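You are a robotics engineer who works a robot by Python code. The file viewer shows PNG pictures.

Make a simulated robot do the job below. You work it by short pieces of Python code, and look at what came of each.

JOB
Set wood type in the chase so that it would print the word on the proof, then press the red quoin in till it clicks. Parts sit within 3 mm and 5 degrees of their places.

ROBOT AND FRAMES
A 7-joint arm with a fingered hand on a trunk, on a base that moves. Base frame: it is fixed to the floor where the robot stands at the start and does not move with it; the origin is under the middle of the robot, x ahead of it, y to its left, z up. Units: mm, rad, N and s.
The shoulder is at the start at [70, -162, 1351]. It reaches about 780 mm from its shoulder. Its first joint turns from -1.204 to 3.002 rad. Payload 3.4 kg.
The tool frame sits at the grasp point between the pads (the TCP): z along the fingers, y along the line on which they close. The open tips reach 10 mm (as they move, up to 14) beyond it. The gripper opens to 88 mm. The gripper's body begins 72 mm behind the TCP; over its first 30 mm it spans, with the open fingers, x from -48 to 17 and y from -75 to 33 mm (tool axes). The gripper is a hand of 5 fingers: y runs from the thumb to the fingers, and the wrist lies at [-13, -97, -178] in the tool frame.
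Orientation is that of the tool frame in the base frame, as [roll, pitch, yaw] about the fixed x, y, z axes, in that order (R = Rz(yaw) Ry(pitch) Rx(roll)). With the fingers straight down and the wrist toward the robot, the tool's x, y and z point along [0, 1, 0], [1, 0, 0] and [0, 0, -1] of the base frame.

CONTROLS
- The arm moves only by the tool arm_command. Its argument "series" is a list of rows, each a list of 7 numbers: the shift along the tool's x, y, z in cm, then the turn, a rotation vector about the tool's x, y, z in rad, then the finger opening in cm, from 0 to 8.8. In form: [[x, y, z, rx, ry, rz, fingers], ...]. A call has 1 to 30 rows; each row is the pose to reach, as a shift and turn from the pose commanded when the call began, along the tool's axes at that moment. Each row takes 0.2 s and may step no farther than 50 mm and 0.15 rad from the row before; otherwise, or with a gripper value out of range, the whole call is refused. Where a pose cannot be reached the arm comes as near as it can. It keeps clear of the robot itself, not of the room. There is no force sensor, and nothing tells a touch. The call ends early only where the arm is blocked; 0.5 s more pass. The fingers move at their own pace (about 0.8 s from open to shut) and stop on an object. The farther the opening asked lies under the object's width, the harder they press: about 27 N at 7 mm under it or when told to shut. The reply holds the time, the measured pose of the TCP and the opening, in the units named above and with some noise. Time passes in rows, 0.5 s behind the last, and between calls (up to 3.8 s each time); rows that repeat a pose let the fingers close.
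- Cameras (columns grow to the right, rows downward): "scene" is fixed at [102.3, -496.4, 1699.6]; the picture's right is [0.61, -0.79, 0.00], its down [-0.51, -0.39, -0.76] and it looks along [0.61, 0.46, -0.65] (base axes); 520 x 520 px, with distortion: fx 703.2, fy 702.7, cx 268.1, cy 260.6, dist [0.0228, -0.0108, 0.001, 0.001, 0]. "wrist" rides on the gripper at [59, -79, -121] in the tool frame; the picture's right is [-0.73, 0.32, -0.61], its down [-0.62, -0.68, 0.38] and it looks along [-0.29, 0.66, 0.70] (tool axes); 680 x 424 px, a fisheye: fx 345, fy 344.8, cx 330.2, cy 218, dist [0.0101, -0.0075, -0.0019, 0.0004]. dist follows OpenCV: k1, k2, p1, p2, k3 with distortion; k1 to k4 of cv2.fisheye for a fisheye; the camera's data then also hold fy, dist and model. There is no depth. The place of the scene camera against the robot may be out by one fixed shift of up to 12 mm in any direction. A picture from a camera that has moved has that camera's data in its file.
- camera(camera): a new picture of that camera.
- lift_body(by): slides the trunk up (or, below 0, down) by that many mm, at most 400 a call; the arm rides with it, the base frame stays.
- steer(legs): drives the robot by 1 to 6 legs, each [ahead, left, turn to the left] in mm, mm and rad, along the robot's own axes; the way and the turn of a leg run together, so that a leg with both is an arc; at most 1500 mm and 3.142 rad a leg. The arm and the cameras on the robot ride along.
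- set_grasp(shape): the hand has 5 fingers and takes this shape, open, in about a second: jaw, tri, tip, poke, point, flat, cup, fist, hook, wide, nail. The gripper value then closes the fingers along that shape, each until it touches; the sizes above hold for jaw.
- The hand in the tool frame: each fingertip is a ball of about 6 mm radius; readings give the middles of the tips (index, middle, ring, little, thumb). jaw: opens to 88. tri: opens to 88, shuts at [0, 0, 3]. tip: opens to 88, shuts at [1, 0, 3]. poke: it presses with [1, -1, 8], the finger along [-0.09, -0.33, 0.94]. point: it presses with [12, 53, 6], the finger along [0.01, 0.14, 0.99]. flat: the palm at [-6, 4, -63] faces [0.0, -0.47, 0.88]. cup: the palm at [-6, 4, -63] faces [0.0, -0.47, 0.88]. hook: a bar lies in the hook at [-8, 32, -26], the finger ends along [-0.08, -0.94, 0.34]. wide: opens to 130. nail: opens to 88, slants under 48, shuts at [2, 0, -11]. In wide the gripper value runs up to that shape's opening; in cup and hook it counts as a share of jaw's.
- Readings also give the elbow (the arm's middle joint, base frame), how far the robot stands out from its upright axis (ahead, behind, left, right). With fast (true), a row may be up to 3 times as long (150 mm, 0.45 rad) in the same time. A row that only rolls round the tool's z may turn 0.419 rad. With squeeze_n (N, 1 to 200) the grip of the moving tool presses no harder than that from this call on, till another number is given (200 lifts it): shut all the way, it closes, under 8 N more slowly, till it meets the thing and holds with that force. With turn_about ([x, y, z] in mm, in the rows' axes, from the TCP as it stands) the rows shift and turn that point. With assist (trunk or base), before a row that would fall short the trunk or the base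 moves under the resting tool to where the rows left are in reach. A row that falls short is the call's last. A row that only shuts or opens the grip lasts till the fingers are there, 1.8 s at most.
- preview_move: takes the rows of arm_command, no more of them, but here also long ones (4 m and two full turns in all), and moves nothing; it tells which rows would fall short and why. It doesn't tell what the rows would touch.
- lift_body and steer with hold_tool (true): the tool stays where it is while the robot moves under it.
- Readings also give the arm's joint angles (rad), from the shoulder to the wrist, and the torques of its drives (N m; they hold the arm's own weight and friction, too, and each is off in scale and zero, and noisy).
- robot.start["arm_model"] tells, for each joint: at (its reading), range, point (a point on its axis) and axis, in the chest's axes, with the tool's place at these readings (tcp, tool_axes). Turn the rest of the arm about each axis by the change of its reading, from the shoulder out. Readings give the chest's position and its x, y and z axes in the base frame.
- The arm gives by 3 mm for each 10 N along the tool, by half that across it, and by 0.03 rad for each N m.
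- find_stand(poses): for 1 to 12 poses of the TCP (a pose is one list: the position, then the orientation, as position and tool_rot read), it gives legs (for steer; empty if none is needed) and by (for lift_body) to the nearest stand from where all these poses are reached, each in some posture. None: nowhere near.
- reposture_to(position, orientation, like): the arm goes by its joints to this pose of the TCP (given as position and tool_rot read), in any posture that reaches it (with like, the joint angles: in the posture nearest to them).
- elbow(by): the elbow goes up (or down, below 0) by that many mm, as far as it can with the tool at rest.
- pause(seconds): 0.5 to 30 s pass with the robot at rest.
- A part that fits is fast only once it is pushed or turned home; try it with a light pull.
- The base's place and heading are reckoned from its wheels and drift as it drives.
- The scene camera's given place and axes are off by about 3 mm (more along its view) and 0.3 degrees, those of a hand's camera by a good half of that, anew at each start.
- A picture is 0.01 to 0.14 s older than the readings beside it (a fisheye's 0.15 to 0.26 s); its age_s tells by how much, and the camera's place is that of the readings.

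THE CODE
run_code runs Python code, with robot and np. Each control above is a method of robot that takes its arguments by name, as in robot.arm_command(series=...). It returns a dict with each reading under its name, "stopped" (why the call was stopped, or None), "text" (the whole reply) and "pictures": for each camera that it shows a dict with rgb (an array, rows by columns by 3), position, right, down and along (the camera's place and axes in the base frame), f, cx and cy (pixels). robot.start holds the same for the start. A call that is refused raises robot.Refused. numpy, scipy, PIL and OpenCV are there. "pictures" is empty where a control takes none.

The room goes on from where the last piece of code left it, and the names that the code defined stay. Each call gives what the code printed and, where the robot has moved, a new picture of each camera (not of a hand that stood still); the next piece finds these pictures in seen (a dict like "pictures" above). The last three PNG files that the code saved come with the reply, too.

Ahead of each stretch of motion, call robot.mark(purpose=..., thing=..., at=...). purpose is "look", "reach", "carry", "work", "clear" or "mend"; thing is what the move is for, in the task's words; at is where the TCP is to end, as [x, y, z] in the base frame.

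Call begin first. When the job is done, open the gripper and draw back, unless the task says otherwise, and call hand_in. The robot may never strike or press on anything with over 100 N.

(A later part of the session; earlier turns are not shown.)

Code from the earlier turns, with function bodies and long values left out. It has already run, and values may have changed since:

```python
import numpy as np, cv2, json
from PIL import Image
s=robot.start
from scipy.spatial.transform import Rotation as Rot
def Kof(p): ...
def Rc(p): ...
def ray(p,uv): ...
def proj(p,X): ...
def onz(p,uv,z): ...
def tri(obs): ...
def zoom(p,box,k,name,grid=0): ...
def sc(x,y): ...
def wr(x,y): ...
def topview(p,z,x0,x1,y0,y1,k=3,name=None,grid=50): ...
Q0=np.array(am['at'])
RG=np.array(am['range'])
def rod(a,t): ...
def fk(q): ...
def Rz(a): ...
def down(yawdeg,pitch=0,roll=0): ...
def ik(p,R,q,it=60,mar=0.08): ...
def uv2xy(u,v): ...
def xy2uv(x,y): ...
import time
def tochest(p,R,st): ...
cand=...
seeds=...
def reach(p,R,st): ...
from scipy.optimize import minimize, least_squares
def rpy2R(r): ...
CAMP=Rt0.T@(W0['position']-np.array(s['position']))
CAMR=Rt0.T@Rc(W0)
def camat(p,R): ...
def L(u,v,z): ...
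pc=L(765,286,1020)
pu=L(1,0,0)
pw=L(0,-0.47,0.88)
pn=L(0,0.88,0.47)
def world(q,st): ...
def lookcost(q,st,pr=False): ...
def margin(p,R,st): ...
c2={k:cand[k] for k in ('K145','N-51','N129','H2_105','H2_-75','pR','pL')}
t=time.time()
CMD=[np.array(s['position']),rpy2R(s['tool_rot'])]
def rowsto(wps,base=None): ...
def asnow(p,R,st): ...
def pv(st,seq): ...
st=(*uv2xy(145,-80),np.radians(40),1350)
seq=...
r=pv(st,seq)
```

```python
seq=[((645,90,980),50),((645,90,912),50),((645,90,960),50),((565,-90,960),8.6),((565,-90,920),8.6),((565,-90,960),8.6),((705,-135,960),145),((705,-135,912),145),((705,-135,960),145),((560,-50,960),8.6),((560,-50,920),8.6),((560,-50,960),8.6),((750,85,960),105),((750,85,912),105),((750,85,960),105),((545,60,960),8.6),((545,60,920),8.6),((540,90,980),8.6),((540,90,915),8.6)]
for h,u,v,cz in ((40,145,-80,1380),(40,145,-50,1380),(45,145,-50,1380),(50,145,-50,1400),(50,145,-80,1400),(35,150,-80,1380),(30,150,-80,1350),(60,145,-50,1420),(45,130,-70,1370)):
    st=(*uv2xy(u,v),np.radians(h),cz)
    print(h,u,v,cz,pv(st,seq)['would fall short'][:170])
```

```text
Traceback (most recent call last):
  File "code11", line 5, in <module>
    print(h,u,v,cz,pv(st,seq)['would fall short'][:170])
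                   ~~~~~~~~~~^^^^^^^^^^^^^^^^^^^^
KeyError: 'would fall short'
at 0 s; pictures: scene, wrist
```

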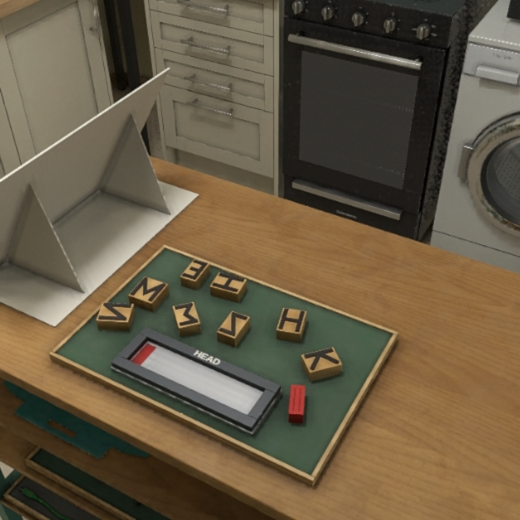

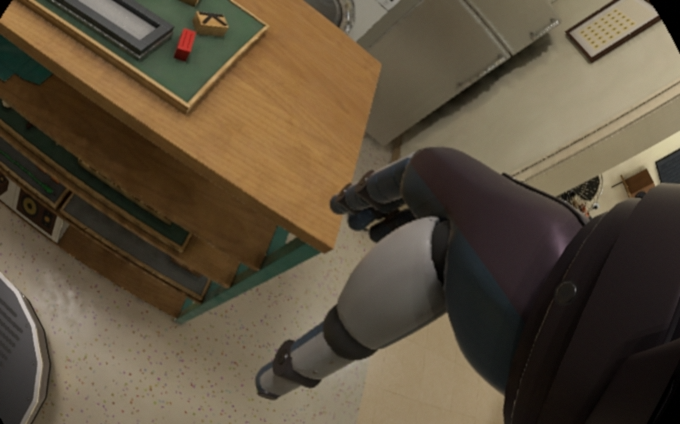

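```python
for h,u,v,cz in ((40,145,-80,1380),(40,145,-50,1380),(45,145,-50,1380),(50,145,-50,1400),(50,145,-80,1400),(35,150,-80,1380),(30,150,-80,1350),(60,145,-50,1420),(45,130,-70,1370)):
    st=(*uv2xy(u,v),np.radians(h),cz)
    try: print(h,u,v,cz,pv(st,seq)['text'].split('\n')[0][:150])
    except robot.Refused as e: print('ref',e)
```

```text
40 145 -80 1380 every row is in reach
40 145 -50 1380 every row is in reach
45 145 -50 1380 every row is in reach
50 145 -50 1400 every row is in reach
50 145 -80 1400 would fall short: row 7, 8, 9, 10, 11, 12, 13, 16, 17, 18, 19 (row 7: joint 7 at its end (1 is at the shoulder); short by 77.0 mm and 1.239 rad; anoth
35 150 -80 1380 would fall short: row 14 (row 14: the arm is stretched; short by 8.0 mm and 0.0 rad; another posture of the arm reaches the last pose; with assist the
30 150 -80 1350 every row is in reach
60 145 -50 1420 would fall short: row 8 (row 8: joint 5, 6 at its end (1 is at the shoulder); short by 24.0 mm and 0.0 rad; another posture of the arm reaches the las
45 130 -70 1370 would fall short: row 10, 11, 12, 13, 16 (row 10: the arm can't take that pose from this posture; short by 79.0 mm and 1.134 rad; another posture of t
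at 0 s; pictures: scene, wrist
```

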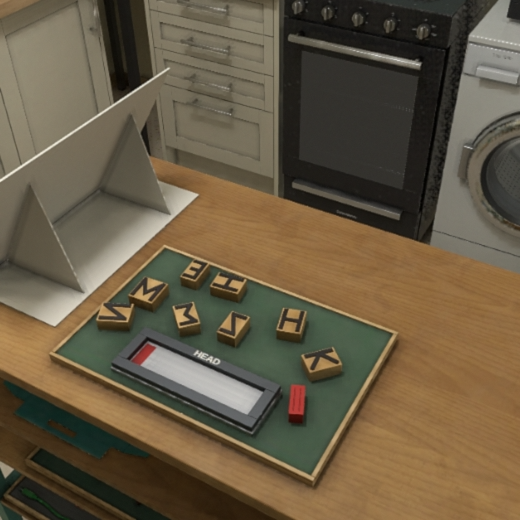

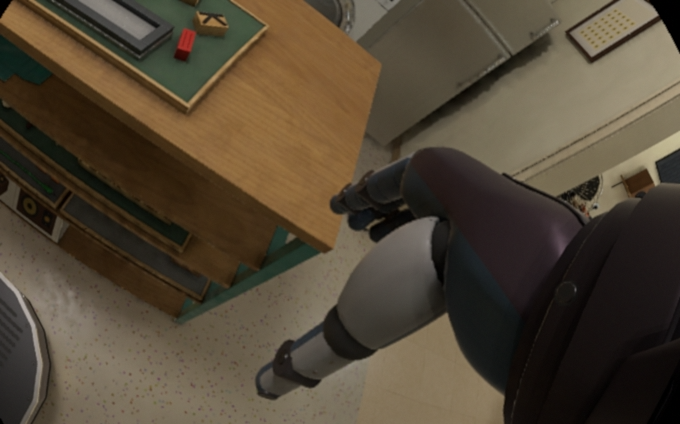

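```python
ST=(*uv2xy(145,-55),np.radians(42),1380); print(ST)
def lookcost2(q,st,tgt):
    P,R,ps=world(q,st); c=camat(P,R)
    U=proj(c,[pc,pc+pu*10,pc+pw*10]); sv=np.linalg.svd((U[1:]-U[0])/10)[1]
    front=(c['position']-pc)@pn
    cost=-sv[1]*np.sign(front)*10+((U[0]-tgt)**2).sum()/60**2
    pts=np.array([P,P+R@[0,60,0],P+R@[0,-55,0],c['position'],ps[5]])
    cost+=(np.maximum(0,1250-pts[:,2])**2).sum()/30**2
    cost+=max(0,0.6-q[3])**2*30+0.02*((q-Q0)**2).sum()
    return cost
looks=[]
for mar in (0.15,0.3):
  for tgt in ([240,170],[220,250]):
    r=minimize(lookcost2,[2.1,0.1,-2.2,0.96,2.3,-1.1,2.0],args=(ST,np.array(tgt)),bounds=list(zip(RG[:,0]+mar,RG[:,1]-mar)),method='L-BFGS-B')
    r2=minimize(lookcost2,[2.1,0.1,-2.2,0.96,1.3,-1.1,1.0],args=(ST,np.array(tgt)),bounds=list(zip(RG[:,0]+mar,RG[:,1]-mar)),method='L-BFGS-B')
    if r2.fun<r.fun: r=r2
    lookcost(r.x,ST,True); P,R,ps=world(r.x,ST); looks.append((P,R,r.x))
    c=camat(P,R); print('  corners',proj(c,[pc+a*pu*200+b*pw*140 for a in(-1,1) for b in (-1,1)]).round().tolist())
    print('  ',pv(ST,[((600,50,1260),50),(P,R),((620,150,1260),50),((645,90,1000),50),((645,90,915),50),((565,-90,960),8.6)])['text'].split('\n')[0][:200])
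```

```text
(np.float64(151.59411914121986), np.float64(-32.69897615824744), np.float64(0.7330382858376184), 1380)
sv [0.84 0.48] px [249. 185.] cam [ 608.  353. 1398.] q [ 2.1  -0.1  -2.42  1.03  2.13 -1.26  1.84] P [ 580.  378. 1257.] [-2.89 -0.05  1.32] elbow [ 345. -107.  136.]
  corners [[155.0, 334.0], [319.0, 387.0], [223.0, 93.0], [367.0, 30.0]]
   every row is in reach
sv [0.9  0.58] px [211. 271.] cam [ 619.  374. 1362.] q [ 1.89 -0.2  -2.42  0.61  1.88 -1.26  1.18] P [ 647.  403. 1247.] [-3.1   0.16  1.81] elbow [361. -79.  74.]
  corners [[44.0, 360.0], [205.0, 515.0], [225.0, 166.0], [392.0, 177.0]]
   every row is in reach
sv [0.8  0.39] px [266. 170.] cam [ 625.  301. 1427.] q [ 2.16  0.11 -2.27  1.35  1.99 -1.11  2.48] P [ 571.  373. 1270.] [-2.64 -0.29  0.87] elbow [ 339. -169.  156.]
  corners [[253.0, 330.0], [387.0, 331.0], [212.0, 95.0], [295.0, -23.0]]
   every row is in reach
sv [0.91 0.52] px [211. 281.] cam [ 622.  337. 1367.] q [ 1.92 -0.02 -2.27  0.83  1.76 -1.11  0.99] P [ 662.  394. 1248.] [-3.06  0.14  2.1 ] elbow [ 366. -131.   90.]
  corners [[30.0, 321.0], [121.0, 505.0], [256.0, 191.0], [414.0, 228.0]]
   every row is in reach
at 0 s; pictures: scene, wrist
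```

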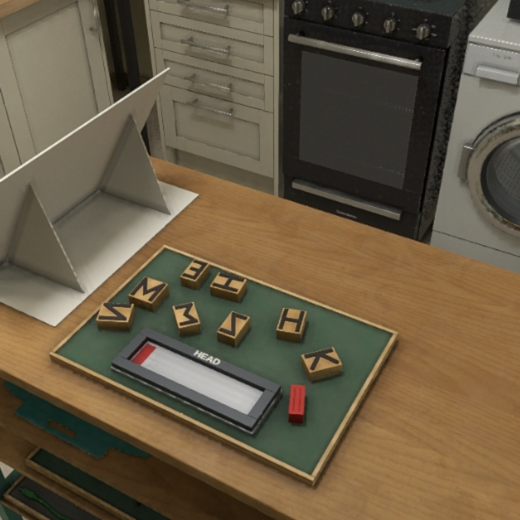

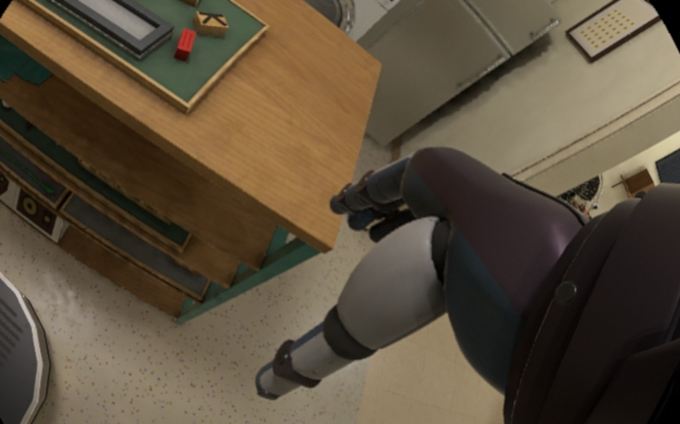

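```python
def show(r):
    print({k:r[k] for k in ('stopped','clock','position','tool_rot','width','joint angles','robot x, y, heading','chest position') if k in r})
robot.mark(purpose='look',thing='proof',at=[650,-120,1144])
r=robot.lift_body(by=30); show(r)
r=robot.steer(legs=[[133,-88,0.731]]); show(r); print(r['text'])
LAST=r
```

```text
{'stopped': None, 'clock': 1.0, 'position': [318.2, -398.1, 1144.1], 'tool_rot': [-3.14, -0.004, 1.572], 'width': 87.7, 'joint angles': [0.695, 2.016, -1.239, 2.274, 1.014, -0.41, 0.745], 'robot x, y, heading': [0.8, 1.8, 0.003], 'chest position': [-0.6, -2.6, 1379.6]}
{'stopped': None, 'clock': 3.5, 'position': [651.4, -130.7, 1143.7], 'tool_rot': [3.14, -0.004, 2.279], 'width': 87.7, 'joint angles': [0.695, 2.016, -1.241, 2.274, 1.014, -0.412, 0.745], 'robot x, y, heading': [152.0, -34.9, 0.707], 'chest position': [152.4, -37.9, 1378.9]}
clock: 3.5
position: [651.4, -130.7, 1143.7]
tool_rot: [3.14, -0.004, 2.279]
width: 87.7
shape: jaw
fingertips: [[5.2, 49.6, 1.7], [-9.0, 50.2, 3.5], [-22.6, 50.5, 0.3], [-36.6, 48.9, -16.5], [0.0, -50.2, 1.4]]
joint angles: [0.695, 2.016, -1.241, 2.274, 1.014, -0.412, 0.745]
joint torques: [1.6, 11.45, 4.83, -0.54, 0.02, 0.59, -0.08]
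elbow: [452.5, -374.4, 1467.3]
trunk travel left (down, up): [-866.0, 74.0]
robot x, y, heading: [152.0, -34.9, 0.707]
stands out: [381.0, 261.0, 261.0, 517.0]
chest position: [152.4, -37.9, 1378.9]
chest axes: [[0.7599, 0.6501, 0.0012], [-0.6501, 0.7599, 0.0022], [0.0005, -0.0024, 1.0]]
at 4 s; pictures: scene, wrist
```

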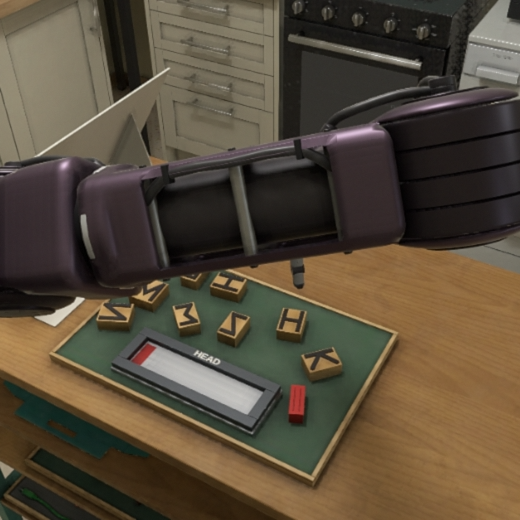

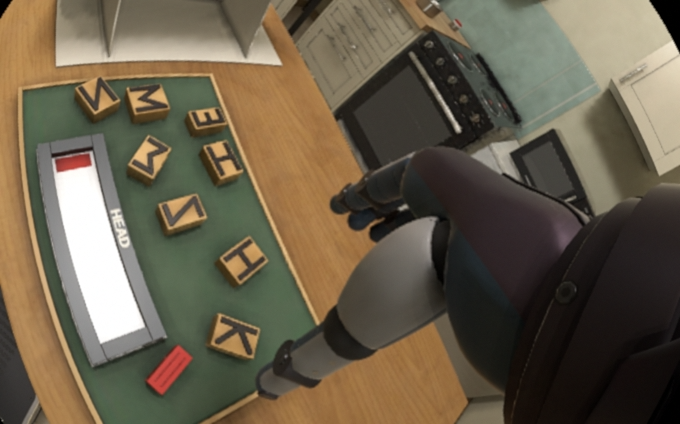

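```python
PICS={}
def snap(name,n=3):
    rs=[robot.camera(camera='wrist') for _ in range(n)]
    ps=[r['pictures']['wrist'] for r in rs]; p=dict(ps[-1])
    p['rgb']=np.mean([q['rgb'] for q in ps],0).round().astype(np.uint8)
    for k in ('position','right','down','along'): p[k]=np.mean([q[k] for q in ps],0)
    if 'position' in rs[-1]:
        p['tcp']=np.mean([r['position'] for r in rs],0); p['R']=Rot.from_euler('xyz',[r['tool_rot'] for r in rs]).mean().as_matrix(); p['read']={k:v for k,v in rs[-1].items() if k not in('pictures','text')}
    PICS[name]=p; return p
r=robot.camera(camera='wrist'); print(r['text'])
W1=snap('w1'); print(W1['position'],W1.get('tcp'))
zoom(W1,(0,40,300,424),3,'a.png',20)
topview(W1,915,440,860,-260,280,2,'b.png')
```

```text
taken
[ 553.2 -137.5 1268.2] None
at 4 s; pictures: a.png, b.png
```

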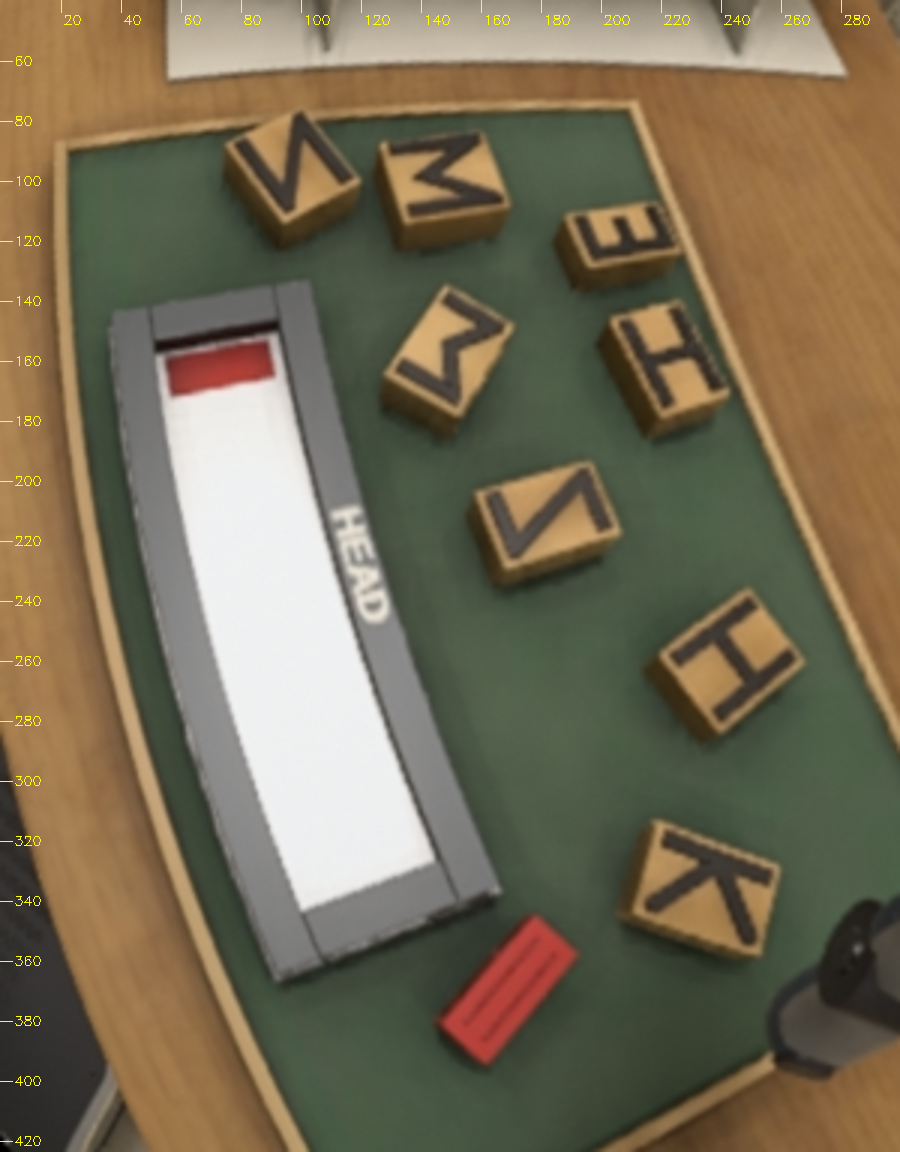

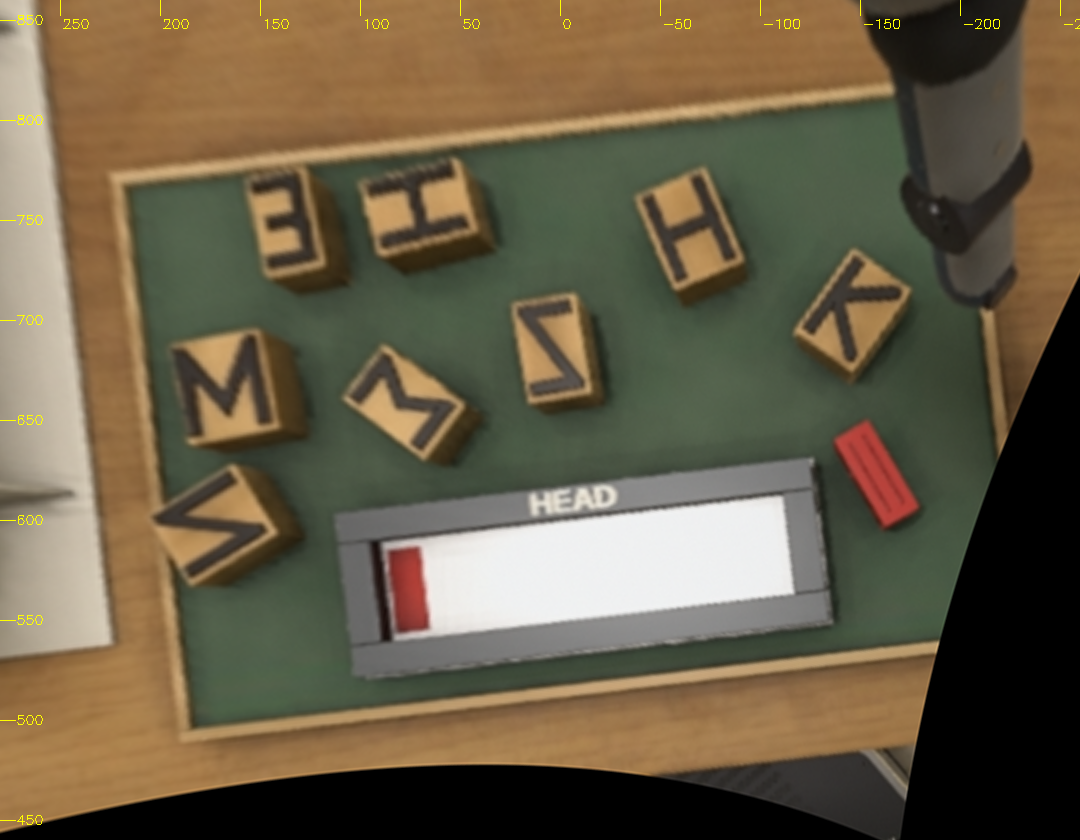

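```python
from scipy.spatial.transform import Slerp
from scipy.interpolate import PchipInterpolator
def meas(r): return np.array(r['position']),rpy2R(r['tool_rot'])
CMD=list(meas(LAST)); WID=88.
def path(wps,step=35,rstep=0.11,ease=True):
    # wps: list of (p,R,w); smooth path through them from the commanded pose
    P=[CMD[0]]+[np.array(w[0],float) for w in wps]; Rs=[CMD[1]]+[w[1] for w in wps]; Ws=[WID]+[w[2] for w in wps]
    d=[max(np.linalg.norm(P[i+1]-P[i])/step,np.linalg.norm(Rot.from_matrix(Rs[i].T@Rs[i+1]).as_rotvec())/rstep,1e-3) for i in range(len(wps))]
    t=np.r_[0,np.cumsum(d)]; f=PchipInterpolator(t,np.array(P)); sl=Slerp(t,Rot.from_matrix(np.array(Rs)))
    n=int(np.ceil(t[-1]))+(1 if ease else 0)
    while True:
        w=np.ones(n)
        if ease and n>=3: w[0]=w[-1]=0.5
        ts=np.minimum(np.cumsum(w)/w.sum()*t[-1],t[-1])
        out=[(f(x),sl(x).as_matrix(),float(np.interp(x,t,Ws))) for x in ts]
        pp=np.array([CMD[0]]+[o[0] for o in out])
        if np.linalg.norm(np.diff(pp,axis=0),axis=1).max()<48: return out
        n+=1
def fl(rows): return [[float(x) for x in r] for r in rows]
def prev(out):
    return robot.preview_move(series=fl(rowsto(out)))['text'].split('\n')[0]
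LOG=[]
def run(out,**kw):
    global CMD,WID,LAST
    r=robot.arm_command(series=fl(rowsto(out)),**kw); LAST=r
    CMD=[out[-1][0].copy(),out[-1][1].copy()]; WID=out[-1][2]
    p,R=meas(r); e=p-CMD[0]; er=Rot.from_matrix(R@CMD[1].T).as_rotvec()
    print('stopped',r['stopped'],'| pos',p,'err',e.round(1),'roterr',np.degrees(er).round(2),'width',r['width'],'q',r['joint angles'],'chest z',r['chest position'][2],'t',r['clock'])
    LOG.append({k:v for k,v in r.items() if k!='pictures'})
    if r['stopped']: print(r['text']); CMD=[p,R]
    return r
Pl,Rl=np.array([590,375,1255.]),rpy2R([-2.93,0.0,1.40])
out=path([((630,90,1240),down(60),88),(Pl,Rl,88)])
print(len(out),prev(out)); print([o[0].round().tolist() for o in out])
if prev(out).startswith('every'):
    robot.mark(purpose='look',thing='proof',at=Pl.tolist())
    run(out); W2=snap('w2'); zoom(W2,(100,0,420,380),3,'a.png')
```

```text
20 every row is in reach
[[650.0, -114.0, 1153.0], [647.0, -82.0, 1171.0], [644.0, -50.0, 1188.0], [641.0, -19.0, 1204.0], [638.0, 11.0, 1218.0], [635.0, 41.0, 1229.0], [632.0, 70.0, 1237.0], [629.0, 97.0, 1241.0], [626.0, 124.0, 1243.0], [623.0, 151.0, 1245.0], [620.0, 177.0, 1247.0], [616.0, 202.0, 1249.0], [613.0, 227.0, 1250.0], [609.0, 252.0, 1252.0], [606.0, 276.0, 1253.0], [603.0, 299.0, 1254.0], [599.0, 322.0, 1254.0], [595.0, 344.0, 1255.0], [592.0, 365.0, 1255.0], [590.0, 375.0, 1255.0]]
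stopped None | pos [ 589.2  376.7 1254.3] err [-0.8  1.7 -0.7] roterr [0.03 0.17 0.17] width 87.7 q [1.986, -0.106, -2.217, 0.92, 1.897, -1.408, 1.758] chest z 1380.2 t 8.7
at 9 s; pictures: scene, wrist, a.png
```

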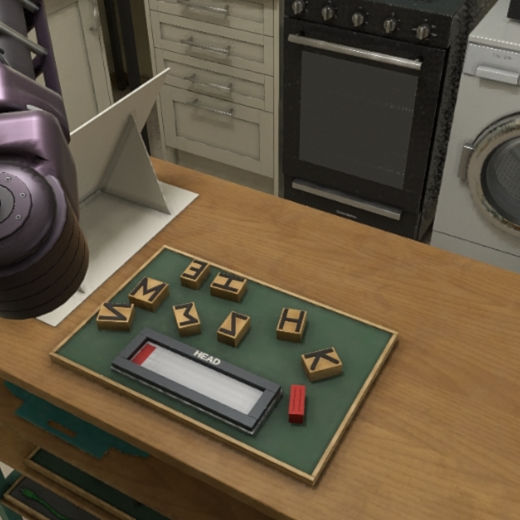

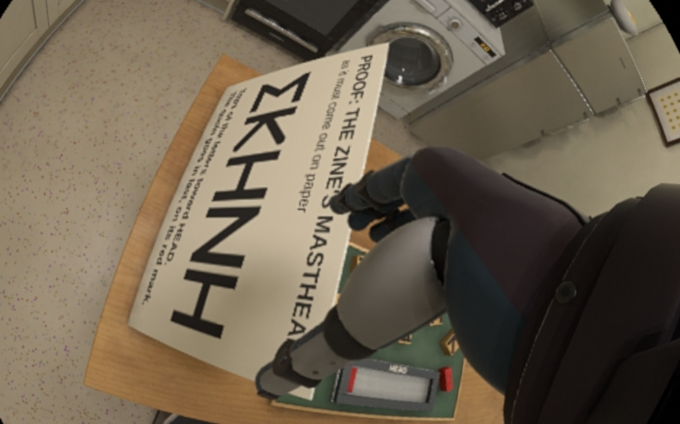

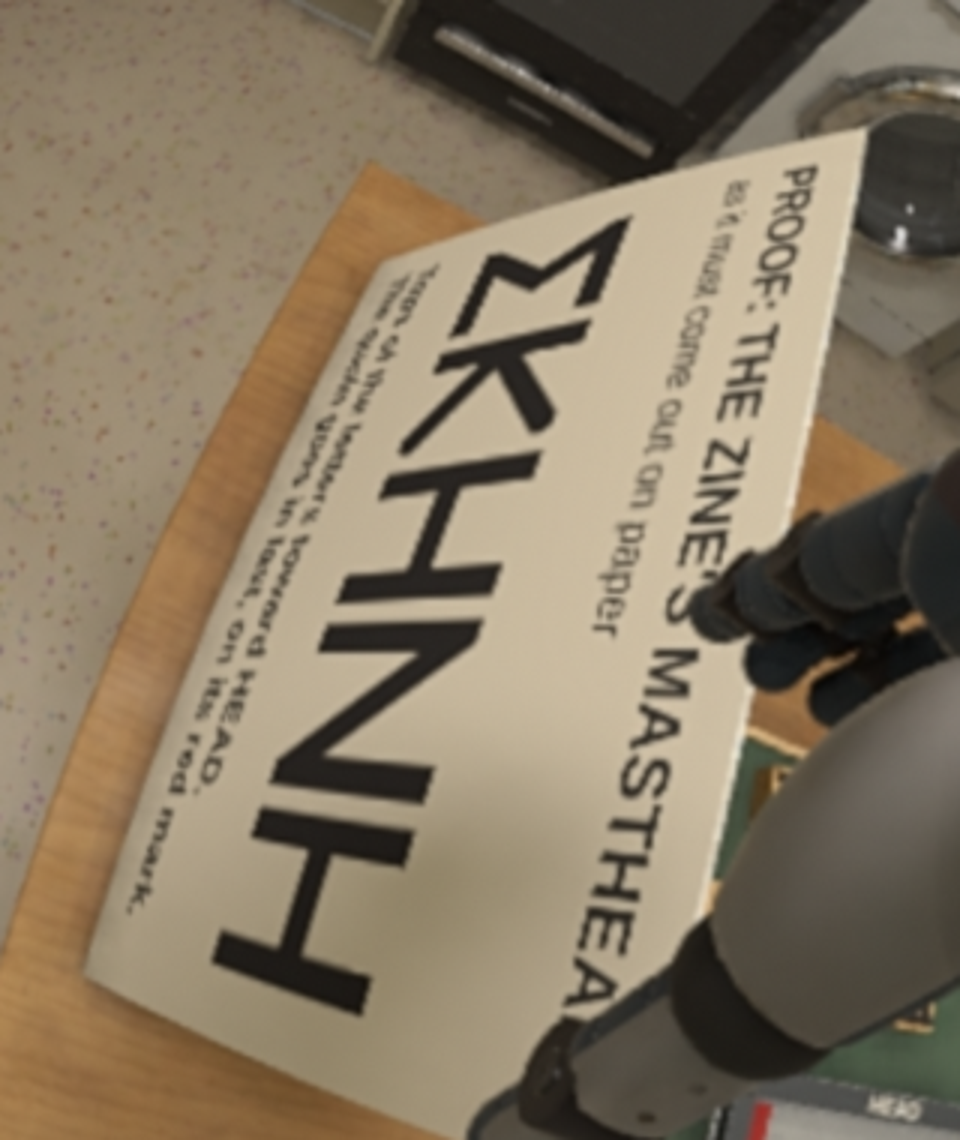

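```python
def planeview(p,o,ex,ey,w,h,k):
    a,b=np.meshgrid(np.arange(-w/2,w/2,1/k),np.arange(h/2,-h/2,-1/k)); P=o+a.reshape(-1,1)*ex+b.reshape(-1,1)*ey
    uv=proj(p,P).reshape(*a.shape,2).astype(np.float32); return cv2.remap(p['rgb'],uv[...,0],uv[...,1],cv2.INTER_CUBIC)
Rd=Rz(np.radians(-2))
Image.fromarray(planeview(W2,Rd@pc+[8,10,0],-Rd@pu,Rd@pw,480,340,2.5)).save('a.png')
def dirv(a): a=np.radians(a); return np.array([np.cos(a),np.sin(a),0])
blk={'S':(658,76,50),'K':(703,-146,142),'H3':(746,-64,23),'N':(597,173,-54),'H2':(757,70,103)}
tiles=[]
for cam,off in ((W1,(0,0,0)),):
    tiles.append(np.hstack([planeview(cam,np.array([x,y,915.]),dirv(a-90),dirv(a),64,72,4) for k,(x,y,a) in blk.items()]))
S1=robot.camera(camera='scene')['pictures']['scene']
blk2={'S':(647,88,50),'K':(703,-137,144),'H3':(743,-51,25),'N':(587,179,-52),'H2':(750,85,105)}
tiles.append(np.hstack([planeview(S1,np.array([x,y,918.]),dirv(a-90),dirv(a),64,72,4) for k,(x,y,a) in blk2.items()]))
Image.fromarray(np.vstack(tiles)).save('b.png')
```

```text
at 9 s; pictures: a.png, b.png
```

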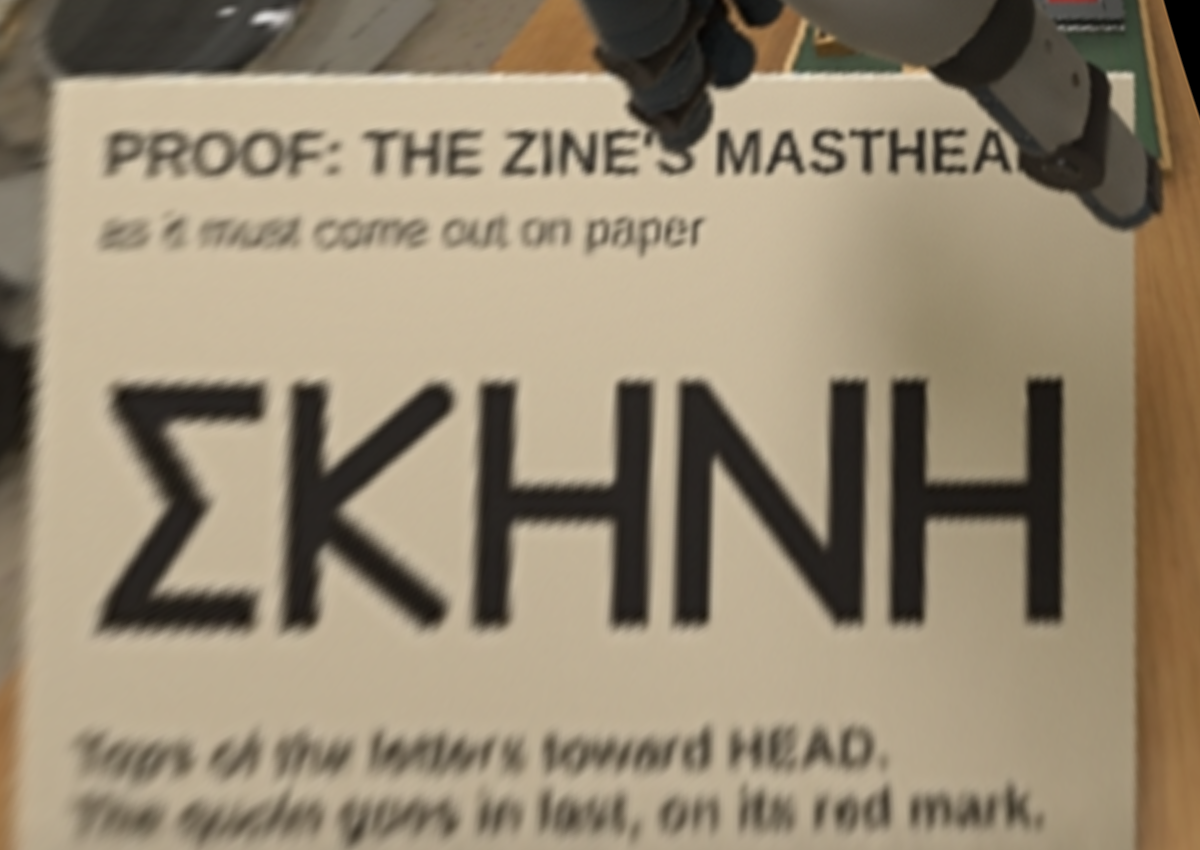

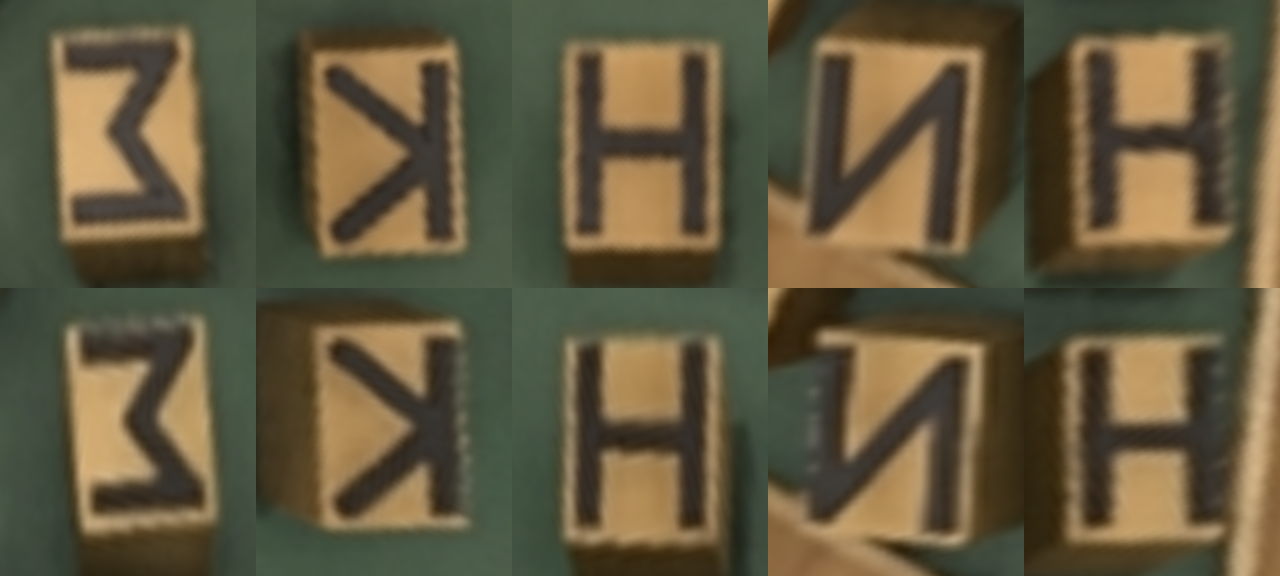

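```python
robot.mark(purpose='reach',thing='type Σ',at=[658,76,908])
r=robot.set_grasp(shape='tri'); print(r['fingertips'],r['width'],r['position'],r['tool_rot']); WID=88.
out=path([((625,130,1235),down(60),80),((650,72,1120),down(55),72),((658,76,1010),down(53),70)])
print(len(out),prev(out)); print([o[0].round().tolist() for o in out])
# clearance of hand points to the stand's top edge
def handpts(p,R): return np.array([p+R@np.array(a) for a in ([5,55,8],[0,-55,8],[-45,50,-10],[59,-79,-121],[-13,-97,-178],[20,60,-60])])
e0=np.array([535,290,1150.]);e1=np.array([945,337,1150.])
def dseg(X,a,b):
    t=np.clip((X-a)@(b-a)/((b-a)@(b-a)),0,1); return np.linalg.norm(X-(a+t[:,None]*(b-a)),axis=1)
print([round(dseg(handpts(p,R),e0,e1).min()) for p,R,w in out])
```

```text
[[6.7, 48.8, 1.8], [-7.1, 50.4, 2.5], [-20.3, -6.8, -43.6], [-30.2, -7.5, -47.4], [0.0, -50.2, 1.4]] 86.2 [589.1, 376.7, 1254.3] [-2.927, 0.0, 1.405]
20 every row is in reach
[[590.0, 362.0, 1255.0], [591.0, 338.0, 1255.0], [593.0, 314.0, 1254.0], [595.0, 291.0, 1254.0], [598.0, 269.0, 1252.0], [601.0, 248.0, 1251.0], [604.0, 227.0, 1249.0], [607.0, 207.0, 1248.0], [611.0, 188.0, 1245.0], [615.0, 170.0, 1243.0], [620.0, 152.0, 1239.0], [624.0, 134.0, 1236.0], [629.0, 116.0, 1226.0], [636.0, 97.0, 1199.0], [644.0, 81.0, 1162.0], [649.0, 72.0, 1126.0], [653.0, 72.0, 1094.0], [656.0, 73.0, 1061.0], [658.0, 74.0, 1027.0], [658.0, 76.0, 1010.0]]
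[104, 95, 90, 88, 88, 92, 97, 105, 113, 122, 131, 142, 152, 163, 175, 175, 172, 174, 182, 187]
at 10 s; pictures: scene, wrist
```

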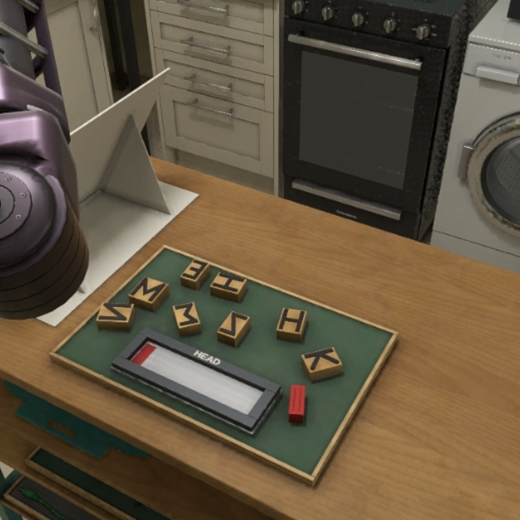

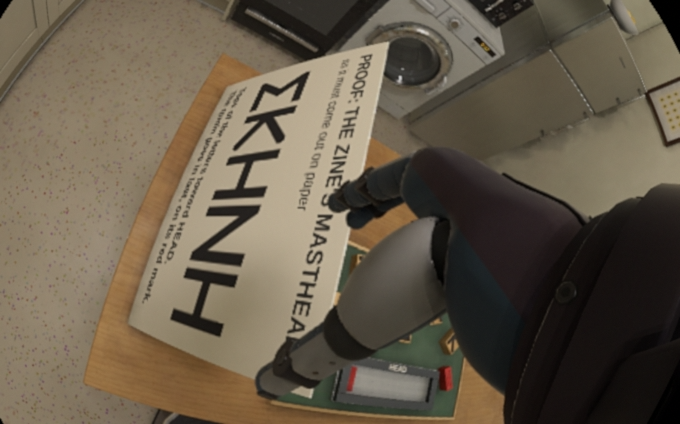

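```python
out=path([((625,130,1235),down(60),80),((650,72,1120),down(55),72),((658,76,995),down(53),70)])
run(out); W3=snap('w3',1); print(LAST['fingertips'])
zoom(W3,(0,0,440,424),3,'a.png',20)
```

```text
stopped None | pos [655.1  76.5 995.7] err [-2.9  0.5  0.7] roterr [-0.12  0.09  0.24] width 72.2 q [1.372, 1.117, -2.094, 1.923, 0.405, -0.602, 1.311] chest z 1377.9 t 14.1
[[6.6, 40.8, 4.3], [-7.3, 41.2, 3.5], [-21.3, -5.6, -47.5], [-29.9, -7.8, -52.4], [0.1, -42.2, 2.7]]
at 14 s; pictures: scene, wrist, a.png
```

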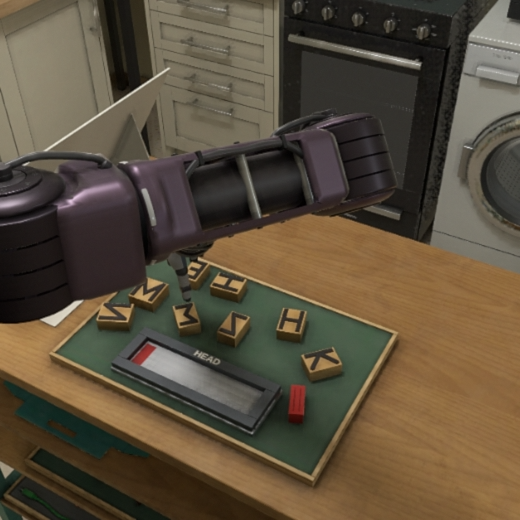

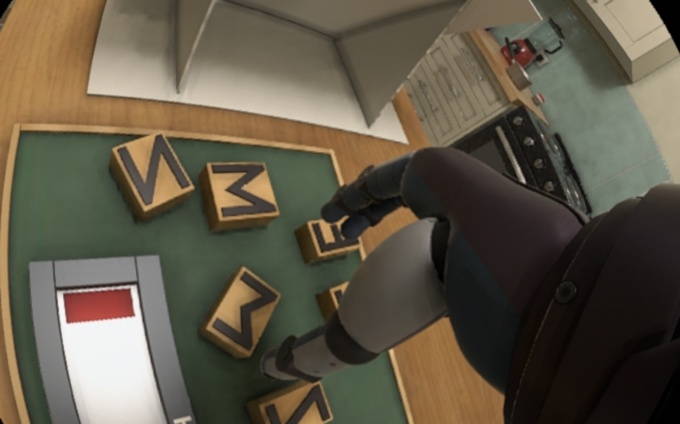

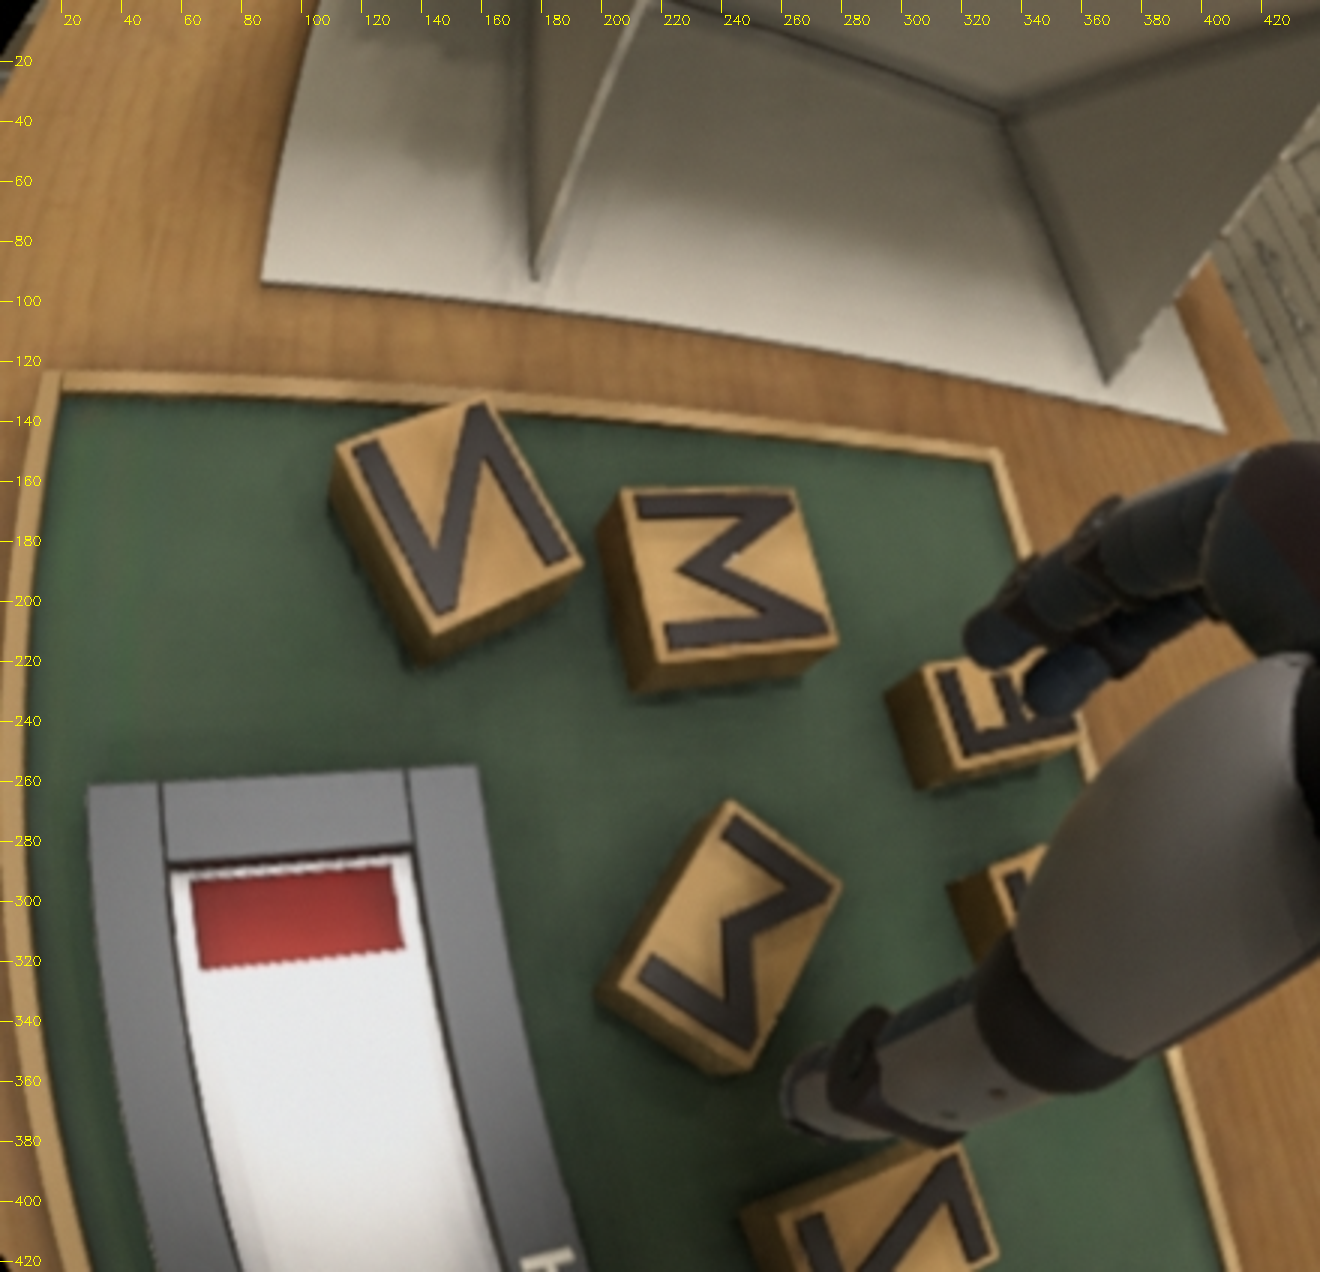

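```python
z3=lambda x,y:(x/3-.5,y/3-.5); z1=lambda x,y:(x/3-.5,y/3-.5+40)
pts={'N1':[(W3,z3(486,400)),(W1,z1(304,110))],'N2':[(W3,z3(585,565)),(W1,z1(361,180))],'N3':[(W3,z3(433,635)),(W1,z1(284,227))],'N4':[(W3,z3(335,447)),(W1,z1(226,150))],
'M1':[(W3,z3(622,489)),(W1,z1(380,140))],'M2':[(W3,z3(795,488)),(W1,z1(484,132))],'M3':[(W3,z3(838,643)),(W1,z1(511,205))],'M4':[(W3,z3(660,662)),(W1,z1(398,227))],
'S1':[(W3,z3(731,799)),(W1,z1(447,286))],'S2':[(W3,z3(843,885)),(W1,z1(515,323))],'S3':[(W3,z3(751,1070)),(W1,z1(455,420))],'S4':[(W3,z3(617,988)),(W1,z1(383,375))],
'CoNL':[(W3,z3(88,786)),(W1,z1(112,311))],'CoFL':[(W3,z3(478,765)),(W1,z1(310,280))],'CiNL':[(W3,z3(167,862)),(W1,z1(155,341))],'CiFL':[(W3,z3(413,845)),(W1,z1(279,321))],
'TNL':[(W3,z3(45,371)),(W1,z1(56,143))],'TFL':[(W3,z3(1000,450)),(W1,z1(636,101))],
'red1':[(W3,z3(190,881)),(W1,z1(165,356))],'red2':[(W3,z3(392,865)),(W1,z1(269,341))],'red3':[(W3,z3(405,947)),(W1,z1(276,376))],'red4':[(W3,z3(200,970)),(W1,z1(171,398))],
'Nbot':[(W3,z3(415,668)),(W1,z1(283,250))],'Mbot':[(W3,z3(635,692)),(W1,z1(400,252))]}
XX={}
for k,o in pts.items():
    X,e=tri(o); XX[k]=X; print(k,X.round(1),e)
for a,b in (('N1','N2'),('N2','N3'),('M1','M2'),('M2','M3'),('S1','S2'),('S2','S3'),('CoNL','CoFL'),('CiNL','CiFL'),('red1','red2'),('red2','red3')): print(a,b,np.linalg.norm(XX[a]-XX[b]).round(1))
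```

```text
N1 [601.3 200.6 919. ] [array([ 1.3, -0.3]), array([-0.7,  0.3])]
N2 [626.7 160.7 918.6] [array([ 0.9, -0.4]), array([-0.5,  0.3])]
N3 [593.7 143.8 909.6] [array([ 0.5, -0. ]), array([-0.3,  0.1])]
N4 [567.3 188.  907.9] [array([0.8, 0.2]), array([-0.4, -0. ])]
M1 [635.5 181.4 920.8] [array([ 1.3, -0.7]), array([-0.7,  0.5])]
M2 [689.4 198.6 910.2] [array([ 0.8, -0.7]), array([-0.4,  0.5])]
M3 [695.7 151.9 913.3] [array([ 1.3, -1. ]), array([-0.7,  0.7])]
M4 [644.  139.9 914.5] [array([-1.2,  0.6]), array([ 0.6, -0.4])]
S1 [661.6 109.9 912. ] [array([ 1. , -0.5]), array([-0.5,  0.4])]
S2 [687.7  89.4 913.5] [array([ 1.7, -1. ]), array([-0.9,  0.7])]
S3 [657.5  49.  910.7] [array([-0.6,  0.2]), array([ 0.3, -0.1])]
S4 [629.5  68.5 913.9] [array([ 0.6, -0.2]), array([-0.3,  0.2])]
CoNL [522.1 104.4 914.4] [array([-0.6, -0.3]), array([0.3, 0.1])]
CoFL [603.4 114.7 912.5] [array([ 0.7, -0.1]), array([-0.4,  0.1])]
CiNL [539.3  91.9 911.3] [array([0.2, 0.1]), array([-0.1, -0. ])]
CiFL [589.9  98.2 909.4] [array([ 0.8, -0.1]), array([-0.4,  0.1])]
TNL [486.4 206.7 895.6] [array([-0.4, -0.6]), array([0.2, 0.3])]
TFL [784.9 244.6 894.5] [array([ 0.5, -0.7]), array([-0.2,  0.5])]
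red1 [543.2  90.2 903. ] [array([0.1, 0. ]), array([-0.,  0.])]
red2 [586.5  96.3 898.5] [array([ 0.5, -0. ]), array([-0.3,  0.1])]
red3 [588.3  79.1 900.6] [array([ 0.5, -0. ]), array([-0.2,  0.1])]
red4 [545.1  73.5 900.4] [array([0.3, 0. ]), array([-0.2,  0. ])]
Nbot [593.  141.1 897.3] [array([ 2.5, -0.1]), array([-1.3,  0.3])]
Mbot [647.7 142.2 892.3] [array([ 1.1, -0.5]), array([-0.6,  0.4])]
N1 N2 47.2
N2 N3 38.2
M1 M2 57.5
M2 M3 47.2
S1 S2 33.2
S2 S3 50.6
CoNL CoFL 82.0
CiNL CiFL 51.0
red1 red2 43.9
red2 red3 17.5
at 14 s; pictures: none, as the robot has not moved
```

```python
from scipy.ndimage import map_coordinates, gaussian_filter
def toolof(p):
    R=Rc(p)@CAMR.T; return p['position']-R@CAMP,R
def adj(p,dr,dt):
    c=dict(p); M=Rc(p); M2=M@Rot.from_rotvec(np.radians(dr)).as_matrix(); c['position']=p['position']+M@np.array(dt); c['right'],c['down'],c['along']=M2.T; return c
def projf(p,X):
    if p['model']=='fisheye': return proj(p,X)
    c=(X-p['position'])@Rc(p); x=c[:,0]/c[:,2]; y=c[:,1]/c[:,2]; k=p['dist']; r2=x*x+y*y; f=1+k[0]*r2+k[1]*r2*r2
    return np.c_[p['f']*(x*f+2*k[2]*x*y+k[3]*(r2+2*x*x))+p['cx'],p['fy']*(y*f+k[2]*(r2+2*y*y)+2*k[3]*x*y)+p['cy']]
def rect(x,y,a,l,w,z):
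    ex=dirv(a);ey=dirv(a+90);o=np.array([x,y,z])
    return np.array([o+ex*l/2+ey*w/2,o+ex*l/2-ey*w/2,o-ex*l/2-ey*w/2,o-ex*l/2+ey*w/2])  # edges: 0 head,1 right,2 foot,3 left
M=dict(zt=913,zb=891,L=50,zc=911,zf=899,zq=914,zr=896,
 Sx=659,Sy=78,Sa=53,Sw=33,Kx=703,Ky=-146,Ka=144,Kw=36,H3x=747,H3y=-64,H3a=23,H3w=39,Nx=597,Ny=173,Na=-57,Nw=40,H2x=758,H2y=71,H2a=103,H2w=39,
 Mx=666,My=168,Ma=10,Mw=45,Zx=686,Zy=5,Za=6,Zw=33,
 Cx=576.5,Cy=-10,Ca=6.8,Wi=51.5,Li=209,t=15,Qx=623,Qy=-158,Qa=31,Ql=49,Qw=19,Tx=662,Ty=3,Ta=6.8,Tl=300,Tw=450,
 )
for i in range(6): M['m%d'%i]=0.
VIEWS={'w1':W1,'w3':W3,'s':S1}
def addview(n,p):
    VIEWS[n]=p
    for i in range(6): M.setdefault(n+'_%d'%i,0.)
for n,p in list(VIEWS.items()): addview(n,p)
def cam(n,m=None):
    m=m or M; p=VIEWS[n]; d=np.array([m[n+'_%d'%i] for i in range(6)])
    if p['model']=='fisheye': d=d+[m['m%d'%i] for i in range(6)]
    return adj(p,d[:3],d[3:])
def shape(o,m=None):
    m=m or M
    if o=='Ci': return rect(m['Cx'],m['Cy'],m['Ca'],m['Wi'],m['Li'],m['zc'])
    if o=='Cf': return rect(m['Cx'],m['Cy'],m['Ca'],m['Wi'],m['Li'],m['zf'])
    if o=='Co': return rect(m['Cx'],m['Cy'],m['Ca'],m['Wi']+2*m['t'],m['Li']+2*m['t'],m['zc'])
    if o=='Q': return rect(m['Qx'],m['Qy'],m['Qa'],m['Ql'],m['Qw'],m['zq'])
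    if o=='Qb': return rect(m['Qx'],m['Qy'],m['Qa'],m['Ql'],m['Qw'],m['zb'])
    if o=='T': return rect(m['Tx'],m['Ty'],m['Ta'],m['Tl'],m['Tw'],m['zr'])
    z=m['zt']
    if o.endswith('b'): o=o[:-1]; z=m['zb']
    return rect(m[o+'x'],m[o+'y'],m[o+'a'],m['L'],m[o+'w'],z)
def overlay(c,shapes,box,k,name=None,extra=None):
    a=np.array(Image.fromarray(c['rgb']).crop(box).resize(((box[2]-box[0])*k,(box[3]-box[1])*k),Image.BICUBIC))
    for Q in shapes:
        for i in range(len(Q)):
            t=np.linspace(0,1,25)[:,None]; U=(projf(c,Q[i]*(1-t)+Q[(i+1)%len(Q)]*t)-box[:2]+.5)*k-.5
            cv2.polylines(a,[np.clip(U*16,-1e6,1e6).astype(np.int32)],False,(0,255,255),1,cv2.LINE_AA,4)
    if extra is not None:
        for u in extra: cv2.circle(a,tuple((((u-box[:2]+.5)*k-.5)*16).astype(int)),20,(255,0,255),-1,cv2.LINE_AA,4)
    if name: Image.fromarray(a).save(name)
    return a
# scene camera initial alignment
sp=[(shape('T')[0],sc(537,99)),(shape('T')[1],sc(1473,452)),(shape('T')[2],sc(1137,1040)),(shape('T')[3],sc(80,535)),(shape('Co')[2],sc(886,833)),(shape('Co')[1],sc(1003,664)),(shape('Co')[0],sc(463,428)),(shape('Co')[3],sc(326,575))]
r=least_squares(lambda d:np.r_[(projf(adj(S1,d[:3],d[3:]),np.array([a for a,b in sp]))-np.array([b for a,b in sp])).ravel(),d[3:]/50],np.zeros(6)); print(r.x.round(1),r.fun.round(1))
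for i in range(6): M['s_%d'%i]=r.x[i]
ALL=['S','K','H3','N','H2','M','Z','Q','Ci','Co','T']
overlay(cam('w1'),[shape(o) for o in ALL],(0,40,330,424),3,'a.png');overlay(cam('w3'),[shape(o) for o in ALL],(0,100,400,424),3,'b.png');overlay(cam('s'),[shape(o) for o in ALL],(40,230,410,490),4,'c.png')
```

```text
[-0.1  0.8  1.2 -2.8  2.7 -0.5] [-0.1  0.2  0.  -0.9 -1.4  0.3 -1.4 -0.2  0.9 -0.3  0.5  0.5  0.3  1.1
  1.2 -0.8 -0.1  0.1 -0. ]
at 14 s; pictures: a.png, b.png, c.png
```

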